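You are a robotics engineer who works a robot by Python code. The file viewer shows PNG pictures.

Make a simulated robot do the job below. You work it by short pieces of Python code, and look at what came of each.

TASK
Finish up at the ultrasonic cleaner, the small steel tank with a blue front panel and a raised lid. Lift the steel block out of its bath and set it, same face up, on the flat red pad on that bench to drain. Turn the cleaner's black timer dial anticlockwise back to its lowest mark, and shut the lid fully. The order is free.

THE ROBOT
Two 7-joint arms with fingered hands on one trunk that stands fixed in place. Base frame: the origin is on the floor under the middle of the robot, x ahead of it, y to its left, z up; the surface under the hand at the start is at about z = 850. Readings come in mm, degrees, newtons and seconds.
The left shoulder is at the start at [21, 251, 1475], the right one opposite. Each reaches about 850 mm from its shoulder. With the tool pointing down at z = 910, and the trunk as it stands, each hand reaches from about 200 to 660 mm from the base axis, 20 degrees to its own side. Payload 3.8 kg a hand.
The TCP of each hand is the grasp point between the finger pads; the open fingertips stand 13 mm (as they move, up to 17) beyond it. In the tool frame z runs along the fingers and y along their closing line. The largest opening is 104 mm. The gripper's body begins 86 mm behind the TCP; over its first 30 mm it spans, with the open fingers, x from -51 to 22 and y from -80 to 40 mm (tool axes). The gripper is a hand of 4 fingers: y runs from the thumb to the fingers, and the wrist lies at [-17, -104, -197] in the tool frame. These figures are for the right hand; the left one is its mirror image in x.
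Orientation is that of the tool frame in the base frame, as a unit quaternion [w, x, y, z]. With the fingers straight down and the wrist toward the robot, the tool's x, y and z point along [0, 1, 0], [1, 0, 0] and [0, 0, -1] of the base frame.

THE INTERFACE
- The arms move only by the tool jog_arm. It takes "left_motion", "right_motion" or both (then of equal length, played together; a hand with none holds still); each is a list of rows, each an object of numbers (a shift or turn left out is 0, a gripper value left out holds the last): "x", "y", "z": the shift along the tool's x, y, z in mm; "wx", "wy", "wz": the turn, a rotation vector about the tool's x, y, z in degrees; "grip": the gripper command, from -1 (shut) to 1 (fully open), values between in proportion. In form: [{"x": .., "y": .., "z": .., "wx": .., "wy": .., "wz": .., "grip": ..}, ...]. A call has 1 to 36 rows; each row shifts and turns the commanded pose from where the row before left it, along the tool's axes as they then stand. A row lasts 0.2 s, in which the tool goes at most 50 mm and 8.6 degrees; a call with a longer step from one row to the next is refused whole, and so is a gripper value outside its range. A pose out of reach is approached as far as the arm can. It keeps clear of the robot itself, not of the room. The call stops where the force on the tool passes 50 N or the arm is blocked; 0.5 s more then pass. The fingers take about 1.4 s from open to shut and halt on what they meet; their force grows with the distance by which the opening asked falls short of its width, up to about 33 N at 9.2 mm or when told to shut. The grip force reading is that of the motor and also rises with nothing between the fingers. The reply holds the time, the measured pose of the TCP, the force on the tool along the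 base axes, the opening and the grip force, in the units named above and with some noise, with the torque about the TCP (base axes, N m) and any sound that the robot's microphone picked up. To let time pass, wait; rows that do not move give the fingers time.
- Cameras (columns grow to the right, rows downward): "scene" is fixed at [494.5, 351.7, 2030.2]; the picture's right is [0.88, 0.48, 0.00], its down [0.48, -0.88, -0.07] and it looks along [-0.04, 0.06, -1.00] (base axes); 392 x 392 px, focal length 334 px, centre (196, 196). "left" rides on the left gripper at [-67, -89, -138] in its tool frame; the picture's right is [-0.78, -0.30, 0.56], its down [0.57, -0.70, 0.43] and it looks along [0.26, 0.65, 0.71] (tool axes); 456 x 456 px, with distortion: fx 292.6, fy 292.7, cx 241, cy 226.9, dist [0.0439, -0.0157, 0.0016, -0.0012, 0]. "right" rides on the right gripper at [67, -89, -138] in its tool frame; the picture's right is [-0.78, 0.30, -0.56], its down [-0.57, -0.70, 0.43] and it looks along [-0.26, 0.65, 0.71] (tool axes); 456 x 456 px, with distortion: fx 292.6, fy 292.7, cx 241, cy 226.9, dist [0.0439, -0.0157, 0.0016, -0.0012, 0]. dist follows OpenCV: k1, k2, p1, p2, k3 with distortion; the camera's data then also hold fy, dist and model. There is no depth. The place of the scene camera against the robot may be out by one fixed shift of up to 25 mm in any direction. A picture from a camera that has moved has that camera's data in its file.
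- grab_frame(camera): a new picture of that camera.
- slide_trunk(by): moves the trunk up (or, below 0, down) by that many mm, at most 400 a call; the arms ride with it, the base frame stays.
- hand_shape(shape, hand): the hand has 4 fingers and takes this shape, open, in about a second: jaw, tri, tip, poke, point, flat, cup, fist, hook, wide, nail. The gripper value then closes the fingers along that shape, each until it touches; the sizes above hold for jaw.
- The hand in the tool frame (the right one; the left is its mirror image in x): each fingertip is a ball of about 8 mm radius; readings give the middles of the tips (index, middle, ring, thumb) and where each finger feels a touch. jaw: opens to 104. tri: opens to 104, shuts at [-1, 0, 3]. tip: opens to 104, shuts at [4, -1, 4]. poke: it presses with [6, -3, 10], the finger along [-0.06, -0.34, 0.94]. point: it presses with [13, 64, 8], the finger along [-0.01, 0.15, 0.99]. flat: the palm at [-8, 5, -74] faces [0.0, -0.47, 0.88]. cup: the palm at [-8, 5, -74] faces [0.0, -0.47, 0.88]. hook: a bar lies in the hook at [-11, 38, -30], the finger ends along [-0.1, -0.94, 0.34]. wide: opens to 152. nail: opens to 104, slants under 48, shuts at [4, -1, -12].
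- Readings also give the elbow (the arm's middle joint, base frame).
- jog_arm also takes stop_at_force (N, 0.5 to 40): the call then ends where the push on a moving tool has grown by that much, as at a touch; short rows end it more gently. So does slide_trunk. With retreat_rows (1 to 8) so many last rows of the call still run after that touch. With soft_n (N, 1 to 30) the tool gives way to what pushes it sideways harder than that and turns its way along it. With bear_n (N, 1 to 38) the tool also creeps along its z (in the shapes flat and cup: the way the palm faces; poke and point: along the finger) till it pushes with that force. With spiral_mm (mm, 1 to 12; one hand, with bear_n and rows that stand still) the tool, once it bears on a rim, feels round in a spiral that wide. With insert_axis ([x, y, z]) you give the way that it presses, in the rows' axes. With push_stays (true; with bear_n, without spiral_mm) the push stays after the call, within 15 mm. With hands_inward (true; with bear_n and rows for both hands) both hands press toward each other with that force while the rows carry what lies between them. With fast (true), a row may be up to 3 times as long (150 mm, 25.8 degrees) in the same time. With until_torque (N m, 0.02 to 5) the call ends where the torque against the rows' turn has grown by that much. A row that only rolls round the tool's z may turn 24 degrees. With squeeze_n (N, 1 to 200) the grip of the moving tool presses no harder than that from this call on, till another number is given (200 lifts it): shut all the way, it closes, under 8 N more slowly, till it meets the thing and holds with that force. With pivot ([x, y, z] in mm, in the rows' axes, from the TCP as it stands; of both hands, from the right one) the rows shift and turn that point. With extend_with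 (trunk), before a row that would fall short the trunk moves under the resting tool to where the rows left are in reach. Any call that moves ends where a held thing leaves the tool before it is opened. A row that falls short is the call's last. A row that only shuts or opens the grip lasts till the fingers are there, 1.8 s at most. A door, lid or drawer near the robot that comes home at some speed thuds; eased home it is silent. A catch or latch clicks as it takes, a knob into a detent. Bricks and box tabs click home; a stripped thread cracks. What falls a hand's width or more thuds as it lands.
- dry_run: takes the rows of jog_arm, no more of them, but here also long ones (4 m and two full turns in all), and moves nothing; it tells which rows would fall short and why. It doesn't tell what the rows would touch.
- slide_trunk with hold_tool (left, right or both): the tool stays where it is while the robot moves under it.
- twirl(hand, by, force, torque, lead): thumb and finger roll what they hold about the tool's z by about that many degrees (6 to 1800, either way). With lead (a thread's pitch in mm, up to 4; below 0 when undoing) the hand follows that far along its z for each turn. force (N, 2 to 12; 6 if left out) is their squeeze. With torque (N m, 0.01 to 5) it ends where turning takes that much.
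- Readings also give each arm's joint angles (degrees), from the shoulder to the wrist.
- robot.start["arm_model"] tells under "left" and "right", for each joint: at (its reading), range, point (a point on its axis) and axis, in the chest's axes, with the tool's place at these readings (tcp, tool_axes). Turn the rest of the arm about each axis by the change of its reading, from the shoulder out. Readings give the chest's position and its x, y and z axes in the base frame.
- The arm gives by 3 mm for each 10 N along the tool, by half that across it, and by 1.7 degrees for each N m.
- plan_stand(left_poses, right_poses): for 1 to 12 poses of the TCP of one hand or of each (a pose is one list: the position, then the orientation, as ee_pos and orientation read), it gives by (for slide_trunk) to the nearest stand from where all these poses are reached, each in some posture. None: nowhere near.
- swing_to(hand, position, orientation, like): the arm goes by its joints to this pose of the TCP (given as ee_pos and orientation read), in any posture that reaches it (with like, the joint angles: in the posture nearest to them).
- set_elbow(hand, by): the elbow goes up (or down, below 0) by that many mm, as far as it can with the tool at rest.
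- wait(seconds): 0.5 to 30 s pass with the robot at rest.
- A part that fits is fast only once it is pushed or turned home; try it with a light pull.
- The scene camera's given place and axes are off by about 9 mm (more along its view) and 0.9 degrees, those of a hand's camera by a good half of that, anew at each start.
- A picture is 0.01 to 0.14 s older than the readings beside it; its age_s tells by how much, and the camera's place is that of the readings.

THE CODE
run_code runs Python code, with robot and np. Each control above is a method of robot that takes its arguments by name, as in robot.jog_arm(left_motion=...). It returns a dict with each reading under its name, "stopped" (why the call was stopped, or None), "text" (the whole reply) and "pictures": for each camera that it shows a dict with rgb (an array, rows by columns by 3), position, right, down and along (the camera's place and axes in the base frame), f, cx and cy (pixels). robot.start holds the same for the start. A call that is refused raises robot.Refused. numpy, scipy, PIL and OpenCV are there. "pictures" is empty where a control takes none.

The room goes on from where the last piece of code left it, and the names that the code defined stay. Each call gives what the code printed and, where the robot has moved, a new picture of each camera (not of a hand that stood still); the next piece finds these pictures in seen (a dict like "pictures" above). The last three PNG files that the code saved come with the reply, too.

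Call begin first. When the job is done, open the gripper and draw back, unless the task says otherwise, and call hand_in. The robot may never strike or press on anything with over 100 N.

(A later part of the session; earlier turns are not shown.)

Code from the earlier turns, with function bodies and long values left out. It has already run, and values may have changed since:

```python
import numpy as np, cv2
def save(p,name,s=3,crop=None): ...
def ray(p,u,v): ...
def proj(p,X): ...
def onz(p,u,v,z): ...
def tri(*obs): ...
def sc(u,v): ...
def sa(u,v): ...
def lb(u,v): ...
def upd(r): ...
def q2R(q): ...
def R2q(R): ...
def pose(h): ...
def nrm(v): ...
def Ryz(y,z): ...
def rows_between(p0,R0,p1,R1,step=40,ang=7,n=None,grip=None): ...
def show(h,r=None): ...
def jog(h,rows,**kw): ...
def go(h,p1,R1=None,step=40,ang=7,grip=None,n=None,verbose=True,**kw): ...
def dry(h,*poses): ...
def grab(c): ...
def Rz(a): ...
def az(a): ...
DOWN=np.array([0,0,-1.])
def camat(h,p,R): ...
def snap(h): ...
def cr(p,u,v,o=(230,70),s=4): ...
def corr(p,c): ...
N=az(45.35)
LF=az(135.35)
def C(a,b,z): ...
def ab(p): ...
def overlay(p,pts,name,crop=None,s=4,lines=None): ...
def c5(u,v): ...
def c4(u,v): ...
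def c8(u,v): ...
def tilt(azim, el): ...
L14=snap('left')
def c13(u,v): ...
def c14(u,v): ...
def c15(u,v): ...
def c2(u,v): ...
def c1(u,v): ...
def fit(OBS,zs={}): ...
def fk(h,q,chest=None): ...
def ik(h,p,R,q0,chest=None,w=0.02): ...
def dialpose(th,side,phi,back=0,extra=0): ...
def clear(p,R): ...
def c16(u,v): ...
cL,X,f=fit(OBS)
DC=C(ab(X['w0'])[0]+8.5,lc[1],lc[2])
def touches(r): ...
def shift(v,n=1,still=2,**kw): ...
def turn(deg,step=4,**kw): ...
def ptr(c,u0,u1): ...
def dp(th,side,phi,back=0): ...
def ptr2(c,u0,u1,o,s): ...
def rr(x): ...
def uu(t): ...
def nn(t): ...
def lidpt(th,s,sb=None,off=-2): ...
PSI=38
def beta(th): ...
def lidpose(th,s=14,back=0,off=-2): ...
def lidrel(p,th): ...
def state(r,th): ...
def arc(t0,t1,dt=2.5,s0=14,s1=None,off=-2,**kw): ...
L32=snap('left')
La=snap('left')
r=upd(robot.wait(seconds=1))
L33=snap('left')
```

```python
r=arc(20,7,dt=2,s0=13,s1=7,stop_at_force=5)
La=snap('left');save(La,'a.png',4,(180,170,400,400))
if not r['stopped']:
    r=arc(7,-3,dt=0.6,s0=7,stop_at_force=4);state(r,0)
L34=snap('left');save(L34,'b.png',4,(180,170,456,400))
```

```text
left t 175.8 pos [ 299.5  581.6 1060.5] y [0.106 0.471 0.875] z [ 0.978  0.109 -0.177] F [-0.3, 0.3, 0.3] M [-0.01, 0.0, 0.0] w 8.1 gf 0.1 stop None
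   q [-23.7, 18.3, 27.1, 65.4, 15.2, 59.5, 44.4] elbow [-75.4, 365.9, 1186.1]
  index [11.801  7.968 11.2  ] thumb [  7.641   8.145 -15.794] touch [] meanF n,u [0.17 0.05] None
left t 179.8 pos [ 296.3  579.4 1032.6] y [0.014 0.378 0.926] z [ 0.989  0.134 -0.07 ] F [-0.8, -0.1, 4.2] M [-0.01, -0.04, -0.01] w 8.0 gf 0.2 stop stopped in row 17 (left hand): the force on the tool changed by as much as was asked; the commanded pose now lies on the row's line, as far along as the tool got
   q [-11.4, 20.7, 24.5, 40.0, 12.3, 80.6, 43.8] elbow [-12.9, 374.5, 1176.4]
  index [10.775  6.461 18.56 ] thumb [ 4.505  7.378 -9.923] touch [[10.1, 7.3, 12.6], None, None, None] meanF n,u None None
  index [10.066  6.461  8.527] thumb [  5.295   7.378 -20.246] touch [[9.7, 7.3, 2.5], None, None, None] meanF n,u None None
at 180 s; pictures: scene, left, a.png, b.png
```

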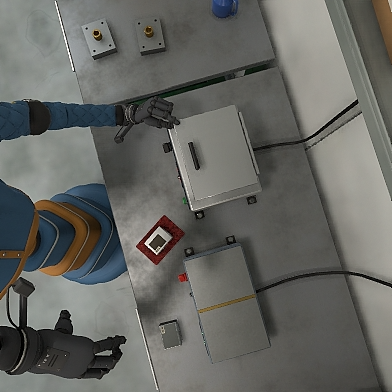

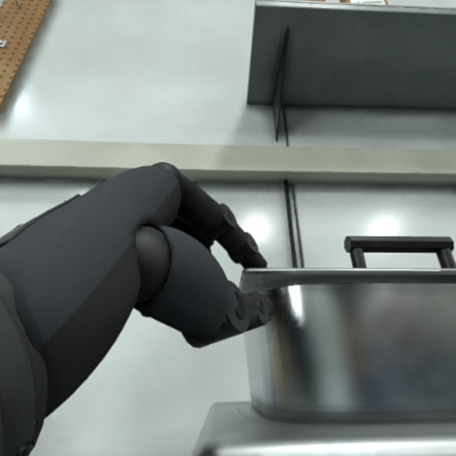

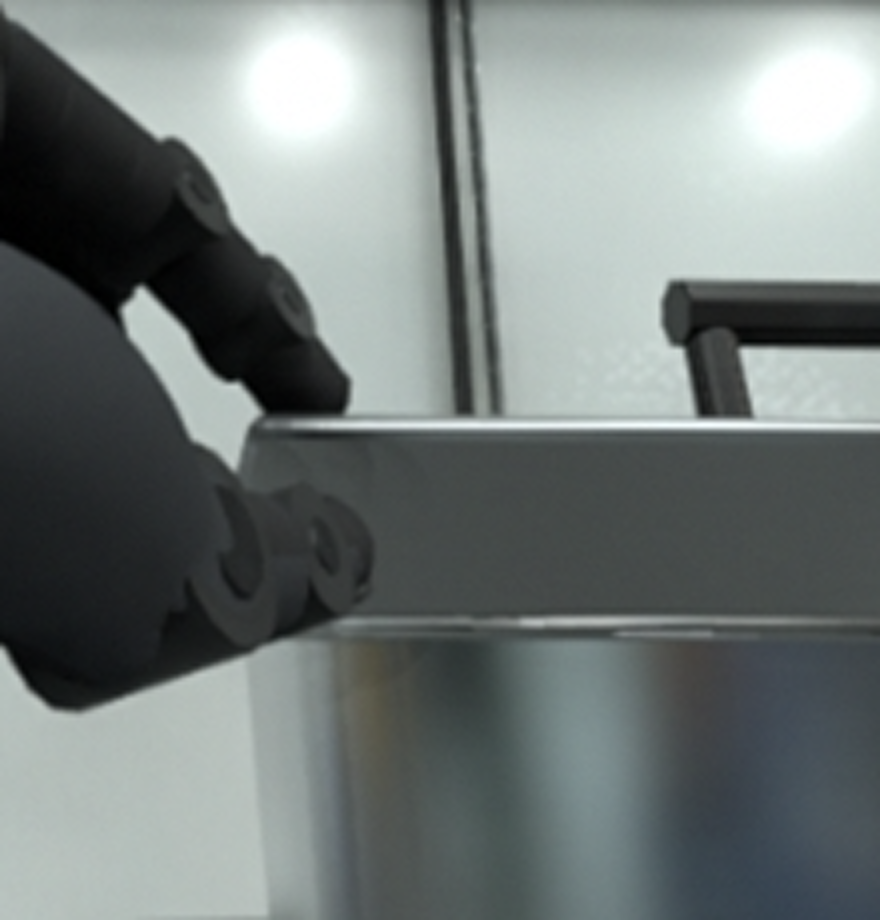

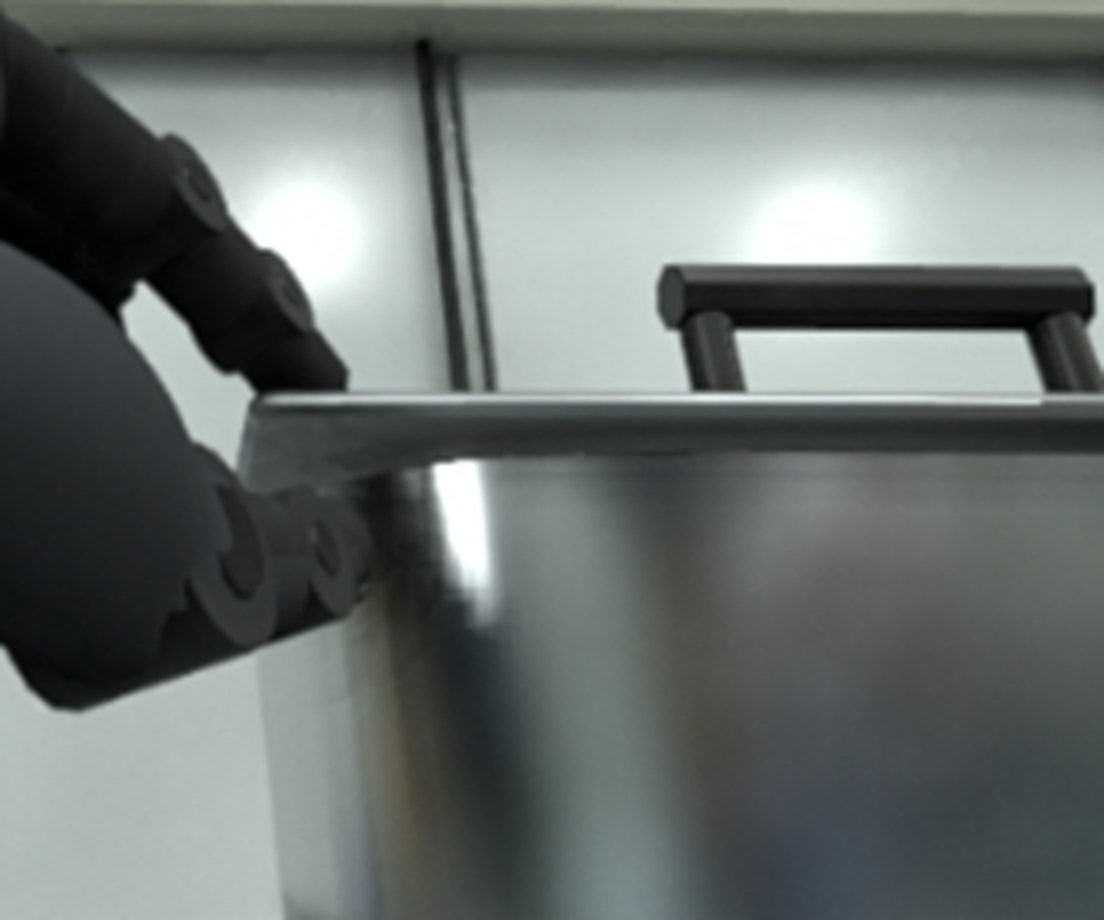

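```python
r=shift([0,0,-2],n=2,still=3,stop_at_force=6);show('left');state(r,0)
r=shift([0,0,4],n=2,still=1);state(r,0)
r=jog('left',[dict(grip=-0.5),dict()],squeeze_n=200);show('left');state(r,0)
zl=-(uu(0)*np.cos(np.radians(PSI))+LF*np.sin(np.radians(PSI)))
r=shift(-55*zl,n=6,still=1,stop_at_force=4);show('left')
L35=snap('left');save(L35,'a.png',4,(180,170,456,400))
```

```text
left t 181.3 pos [ 296.5  579.7 1033. ] y [0.011 0.378 0.926] z [ 0.989  0.131 -0.065] F [-0.4, -1.0, 7.9] M [-0.05, -0.03, -0.01] w 7.6 gf 0.1 stop None
   q [-11.0, 20.8, 24.5, 39.3, 12.3, 81.1, 43.9] elbow [-6.9, 377.4, 1178.2]
  index [10.353  7.484  8.835] thumb [  5.676   7.348 -19.832] touch [[9.7, 7.0, 2.6], None, None, None] meanF n,u [ 7.2  -0.02] None
  index [9.439 6.61  8.67 ] thumb [  7.516   7.076 -16.332] touch [[9.3, 7.8, 2.0], None, None, None] meanF n,u None None
left t 184.7 pos [ 299.1  582.6 1039.6] y [0.013 0.38  0.925] z [ 0.989  0.13  -0.067] F [0.0, 0.1, -0.1] M [-0.01, -0.04, -0.01] w 25.8 gf 0.1 stop None
   q [-12.5, 20.6, 24.9, 43.0, 12.6, 78.6, 43.6] elbow [-20.6, 376.4, 1177.1]
  index [14.555  5.592 22.438] thumb [  7.231   8.491 -20.596] touch [] meanF n,u [-0.04  0.3 ] None
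left t 187.3 pos [ 240.6  572.9 1033.7] y [0.016 0.381 0.924] z [ 0.989  0.13  -0.07 ] F [0.4, 0.3, 0.0] M [0.0, -0.04, -0.02] w 25.4 gf 0.0 stop None
   q [-19.7, 18.7, 26.5, 45.8, 13.8, 82.3, 44.8] elbow [-56.6, 362.9, 1182.1]
at 187 s; pictures: scene, left, a.png
```

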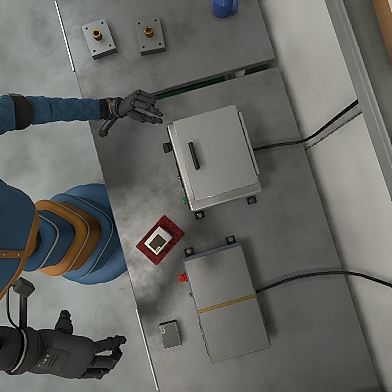

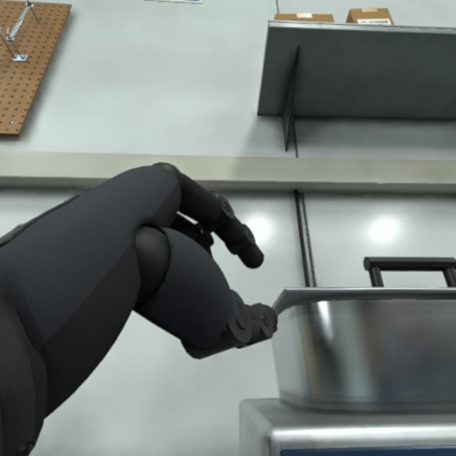

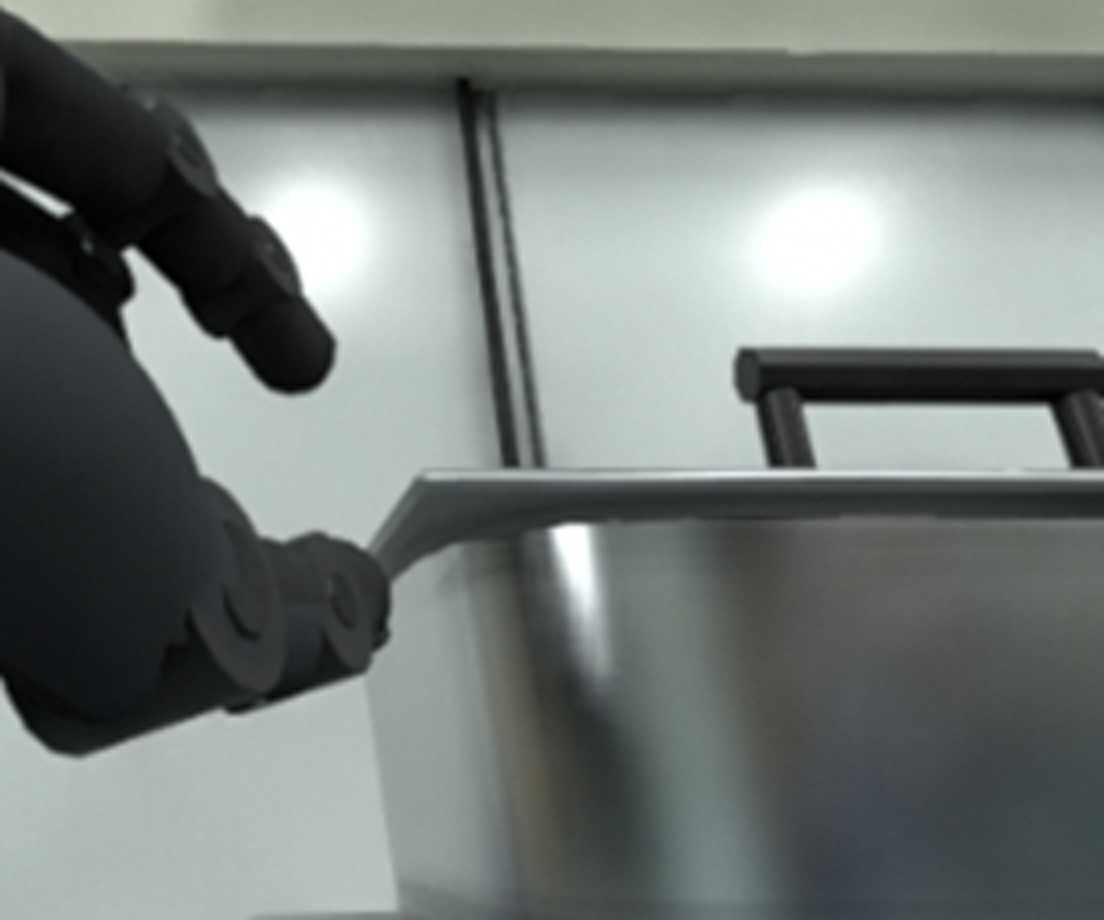

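```python
def ona(c,u,v,a0):
    c=corr(c,cL);o,d=ray(c,u,v);return ab(o+d*(a0-o@N)/(d@N))
for c,l in ((L34,[(265,394),(700,393),(690,267),(1080,268)]),(L35,[(425,472),(800,469),(755,350),(1095,353)])):
    print([ona(c,*cr(c,u,v,(180,170),4)[1:],a0).round(1).tolist() for (u,v),a0 in zip(l,(613.5,613.5,632,632))])
p,R=pose('left');dz=1037-corr(L35,cL)['position'][2];print(dz)
r=go('left',p+[0,0,dz]-15*N,R,step=20)
L36=snap('left');save(L36,'a.png',5,(260,330,456,456))
```

```text
[[613.5, 198.3, 1042.7], [613.5, 129.9, 1042.9], [632.0, 117.7, 1073.5], [632.0, 43.9, 1074.0]]
[[613.5, 198.5, 1041.5], [613.5, 126.8, 1042.1], [632.0, 119.8, 1073.1], [632.0, 44.5, 1072.9]]
53.043514391592794
left t 188.4 pos [ 231.7  562.1 1087.2] y [0.017 0.38  0.925] z [ 0.989  0.129 -0.071] F [-0.3, 0.9, -0.7] M [0.04, 0.0, 0.02] w 25.4 gf 0.0 stop None
   q [-31.7, 14.7, 29.9, 70.4, 16.1, 69.9, 42.4] elbow [-119.9, 347.3, 1198.1]
at 188 s; pictures: scene, left, a.png
```

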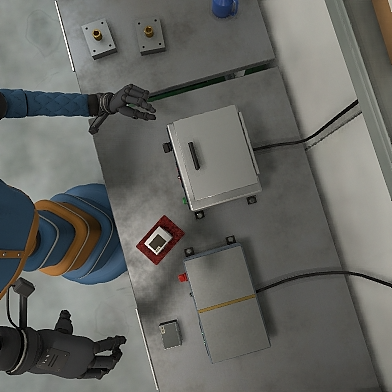

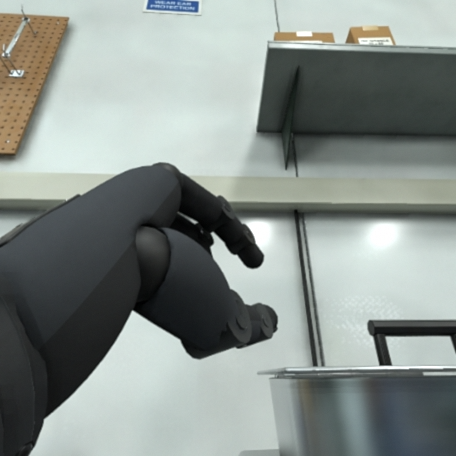

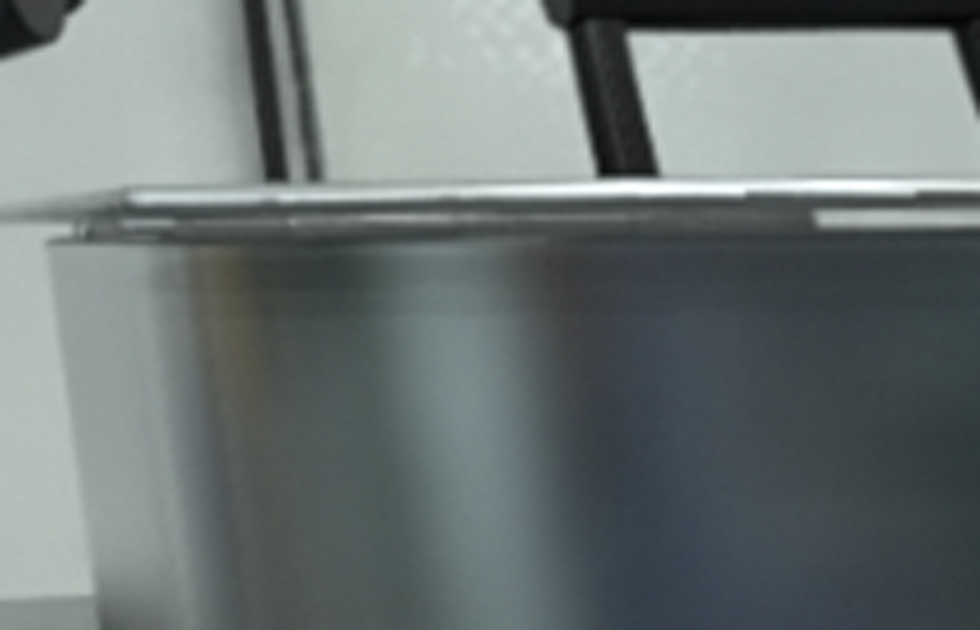

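```python
save(L36,'a.png',12,(250,350,330,400))
c=corr(L36,cL)
for u,v in [(258,373.5),(285,370),(285,367),(285,372)]:
    o,d=ray(c,u,v);print((u,v),ab(o+d*(198-o@LF)/(d@LF)).round(1),ona(L36,u,v,613.5).round(1),ona(L36,u,v,805.5).round(1))
overlay(c,[C(613.5,198,1042),C(613.5,198,1038),C(805.5,198,1042),C(805.5,198,1038)],'b.png',(250,350,330,400),12)
r=go('left',C(480,240,1040),tilt(40,50),step=20,ang=5)
r=go('left',C(485,225,945),tilt(45,58),step=20,ang=5)
L37=snap('left');u,v=proj(corr(L37,cL),[DC])[0].round().astype(int);o37=(u-50,v-50)
save(L37,'c.png',10,(u-50,v-50,u+50,v+50))
```

```text
(258, 373.5) [ 792.8  198.  1039.6] [ 613.5  218.7 1038.6] [ 805.5  196.5 1039.6]
(285, 370) [ 620.8  198.  1040.4] [ 613.5  199.5 1040.3] [ 805.5  161.2 1042.9]
(285, 367) [ 619.9  198.  1042.3] [ 613.5  199.3 1042.2] [ 805.5  160.8 1046.3]
(285, 372) [ 621.5  198.  1039.2] [ 613.5  199.6 1039.1] [ 805.5  161.4 1040.6]
left t 191.1 pos [ 165.6  508.7 1039.4] y [0.59  0.492 0.64 ] z [ 0.488  0.414 -0.769] F [-0.3, -0.5, -0.1] M [-0.02, 0.02, 0.0] w 25.6 gf 0.1 stop None
   q [-48.9, -11.4, 36.6, 116.6, 20.2, 5.9, 1.1] elbow [-206.9, 202.6, 1248.2]
left t 194.0 pos [182.3 504.2 946.2] y [0.597 0.602 0.53 ] z [ 0.381  0.369 -0.848] F [-0.2, -0.4, -0.1] M [0.02, 0.02, 0.0] w 25.6 gf 0.1 stop None
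   q [-48.5, 12.4, 12.0, 102.3, 97.1, 32.8, -59.8] elbow [-193.8, 326.0, 1246.0]
at 194 s; pictures: scene, left, a.png, b.png, c.png
```

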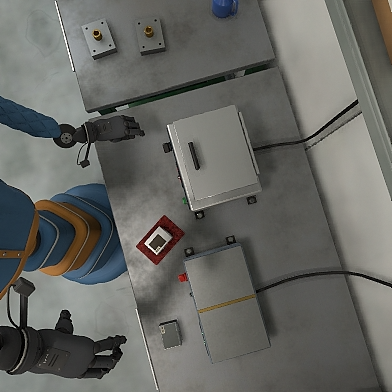

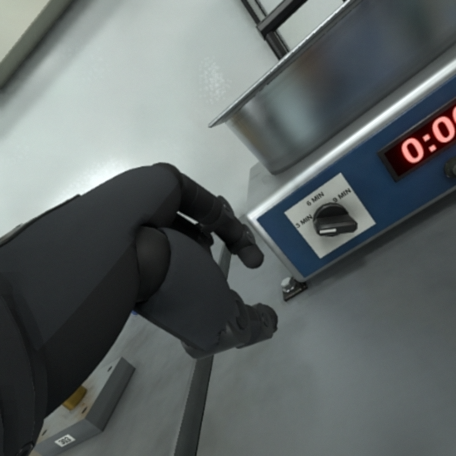

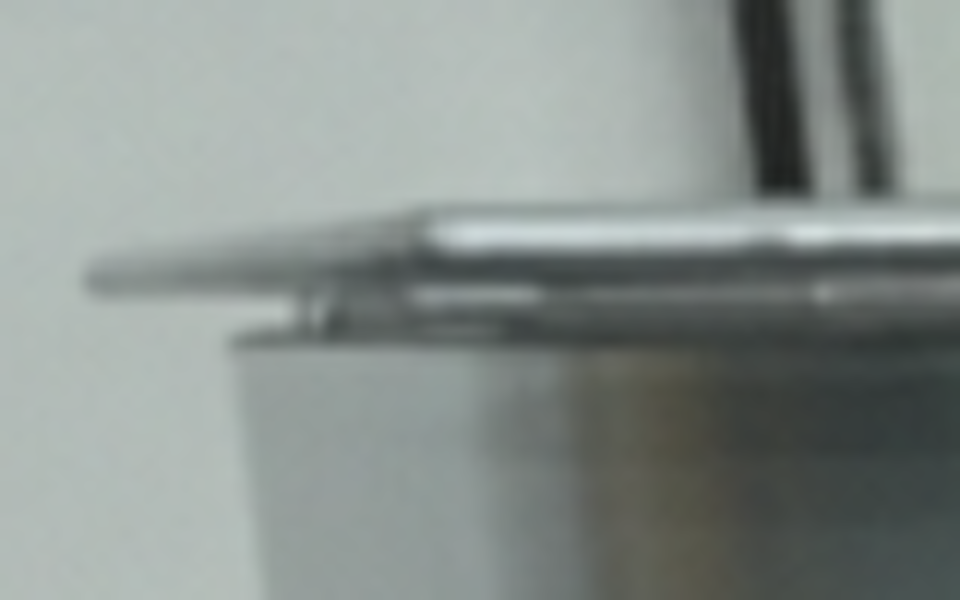

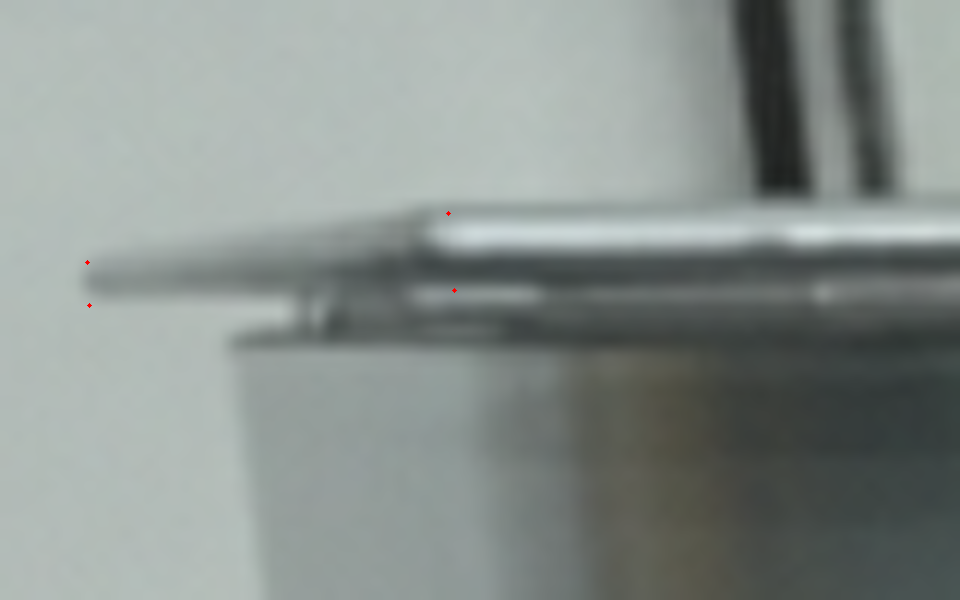

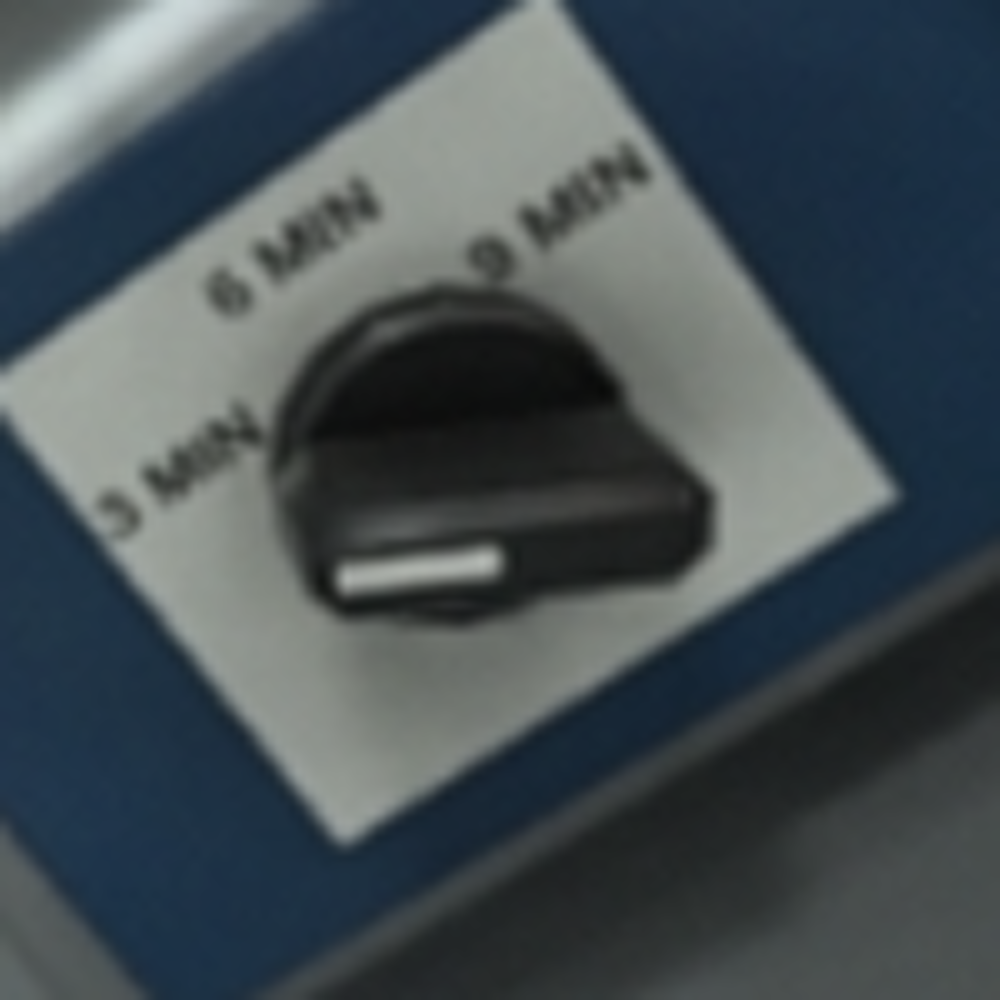

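```python
print('pointer',ptr2(L37,(500,562),(337,582),o37,10), 'at start',ptr2(L14,(513,497),(565,402),(270,140),7))
r=go('left',C(450,190,1060),tilt(40,65),step=25,ang=5)
r=upd(robot.hand_shape(shape='jaw',hand='left'))
r=go('left',[290,380,1150],Ryz(az(-5),DOWN),step=25,ang=6,grip=1)
r=upd(robot.wait(seconds=2));show('left');show('right')
L38=snap('left');save(L38,'a.png',2)
save(grab('scene'),'b.png',4,(110,80,300,320))
```

```text
pointer -60.013157801650166 at start 59.40699836880034
left t 195.6 pos [ 181.6  452.3 1058.7] y [0.692 0.583 0.426] z [ 0.321  0.279 -0.905] F [-0.9, -0.1, -0.5] M [0.01, -0.01, 0.0] w 25.6 gf 0.0 stop None
   q [-64.1, 20.1, 11.8, 133.9, 130.8, 43.2, -91.1] elbow [-236.9, 369.4, 1315.4]
left t 197.8 pos [ 228.5  422.2 1095.7] y [0.908 0.336 0.25 ] z [ 0.216  0.135 -0.967] F [-0.5, 0.5, 0.0] M [-0.01, 0.02, 0.0] w 102.5 gf 0.0 stop None
   q [-66.4, 41.5, 18.7, 143.3, 164.1, 48.2, -111.9] elbow [-179.6, 472.3, 1352.9]
left t 199.8 pos [ 228.1  422.5 1096.1] y [0.907 0.338 0.25 ] z [ 0.216  0.135 -0.967] F [0.7, -0.5, 0.0] M [0.0, 0.02, 0.0] w 102.5 gf 0.0 stop None
   q [-66.5, 41.4, 18.9, 143.3, 164.1, 48.2, -111.8] elbow [-179.6, 472.3, 1352.9]
right t 199.8 pos [ 425.5   72.  1374.5] y [1. 0. 0.] z [ 0.    -0.003 -1.   ] F [0.1, 0.9, -0.6] M [0.02, 0.02, 0.02] w 103.6 gf 0.0 stop None
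   q [103.4, 4.2, -85.2, 101.9, -112.7, 97.5, -84.8] elbow [335.2, -241.9, 1554.4]
at 200 s; pictures: scene, left, a.png, b.png
```

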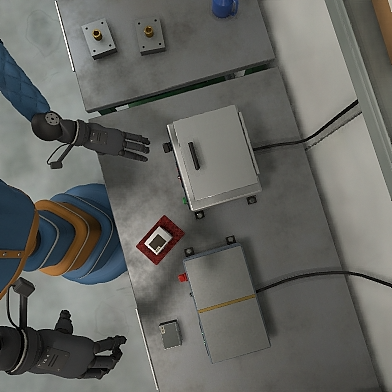

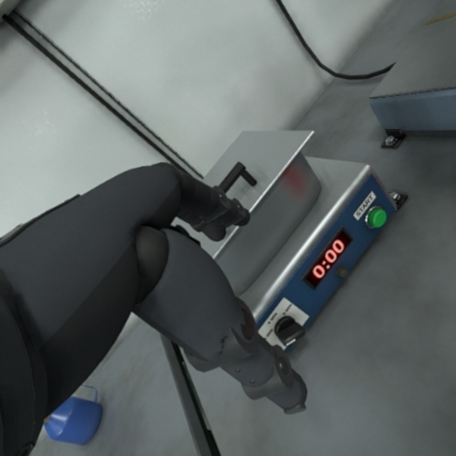

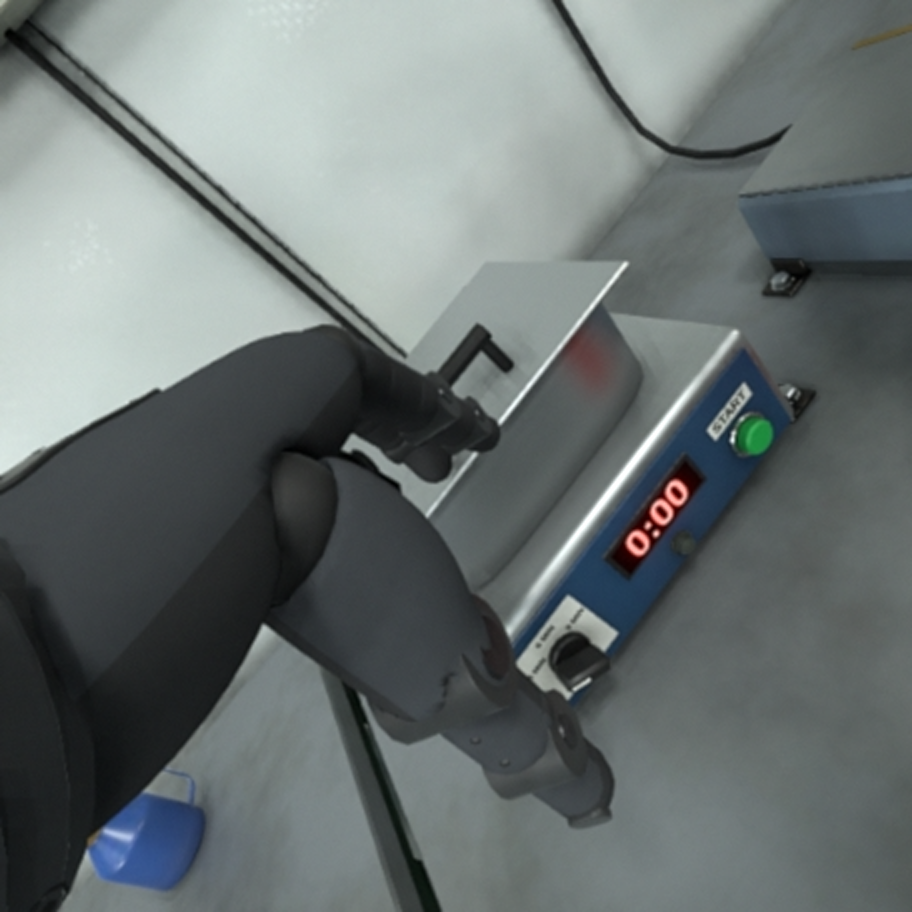

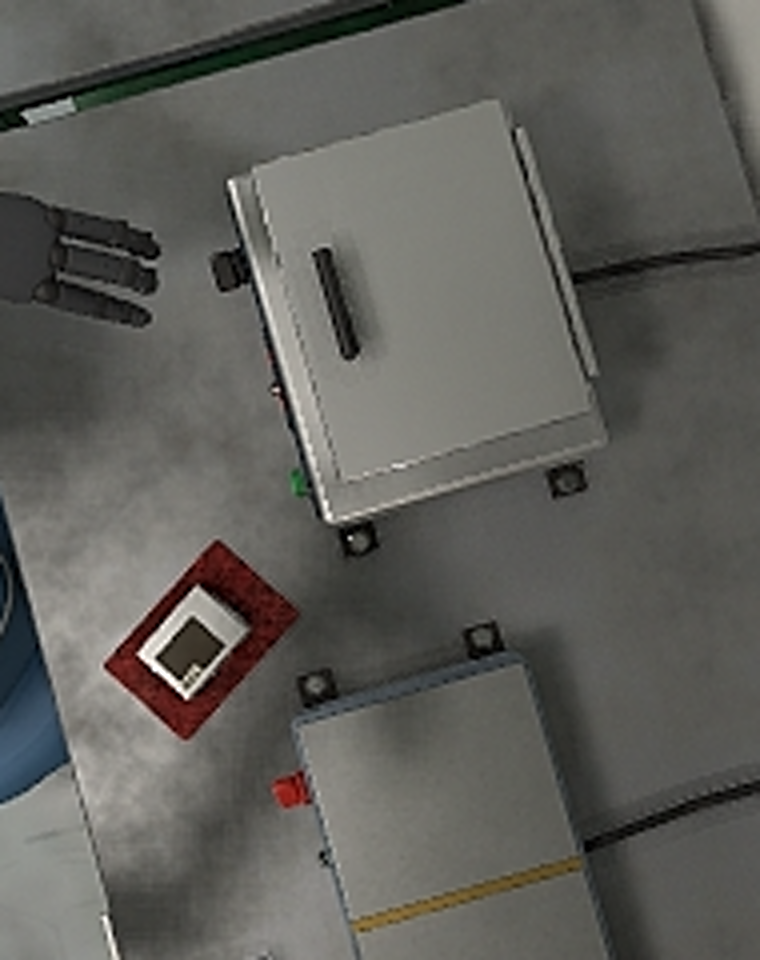

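```python
r=upd(robot.slide_trunk(by=100));show('left');show('right')
r=upd(robot.wait(seconds=1))
```

```text
left t 201.5 pos [ 229.2  422.3 1196.9] y [0.908 0.337 0.248] z [ 0.215  0.133 -0.967] F [-0.1, -1.3, -0.2] M [-0.01, 0.02, 0.02] w 102.5 gf 0.0 stop None
   q [-66.8, 42.0, 19.1, 143.5, 164.4, 48.7, -111.5] elbow [-183.7, 473.4, 1454.9]
right t 201.5 pos [ 426.4   71.2 1473.3] y [ 1.    -0.    -0.003] z [-0.003 -0.003 -1.   ] F [0.1, 0.2, -0.5] M [-0.01, -0.05, 0.01] w 103.6 gf 0.0 stop None
   q [109.0, 4.4, -90.6, 101.5, -107.9, 91.7, -83.1] elbow [326.3, -243.5, 1674.6]
at 202 s; pictures: scene, right, left
```

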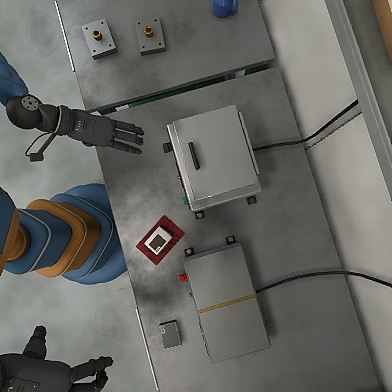

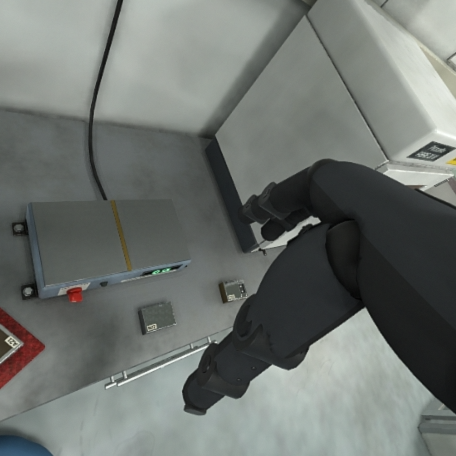

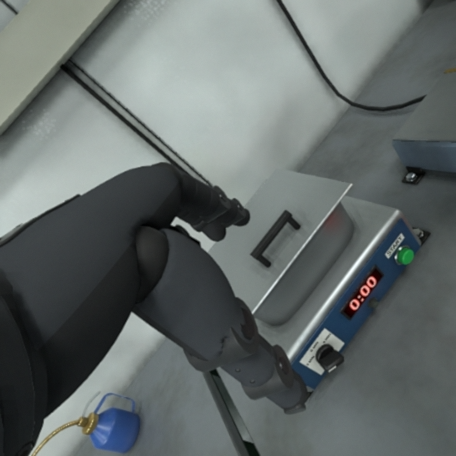

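Request:
hand_in()

```text
Handed in.
```

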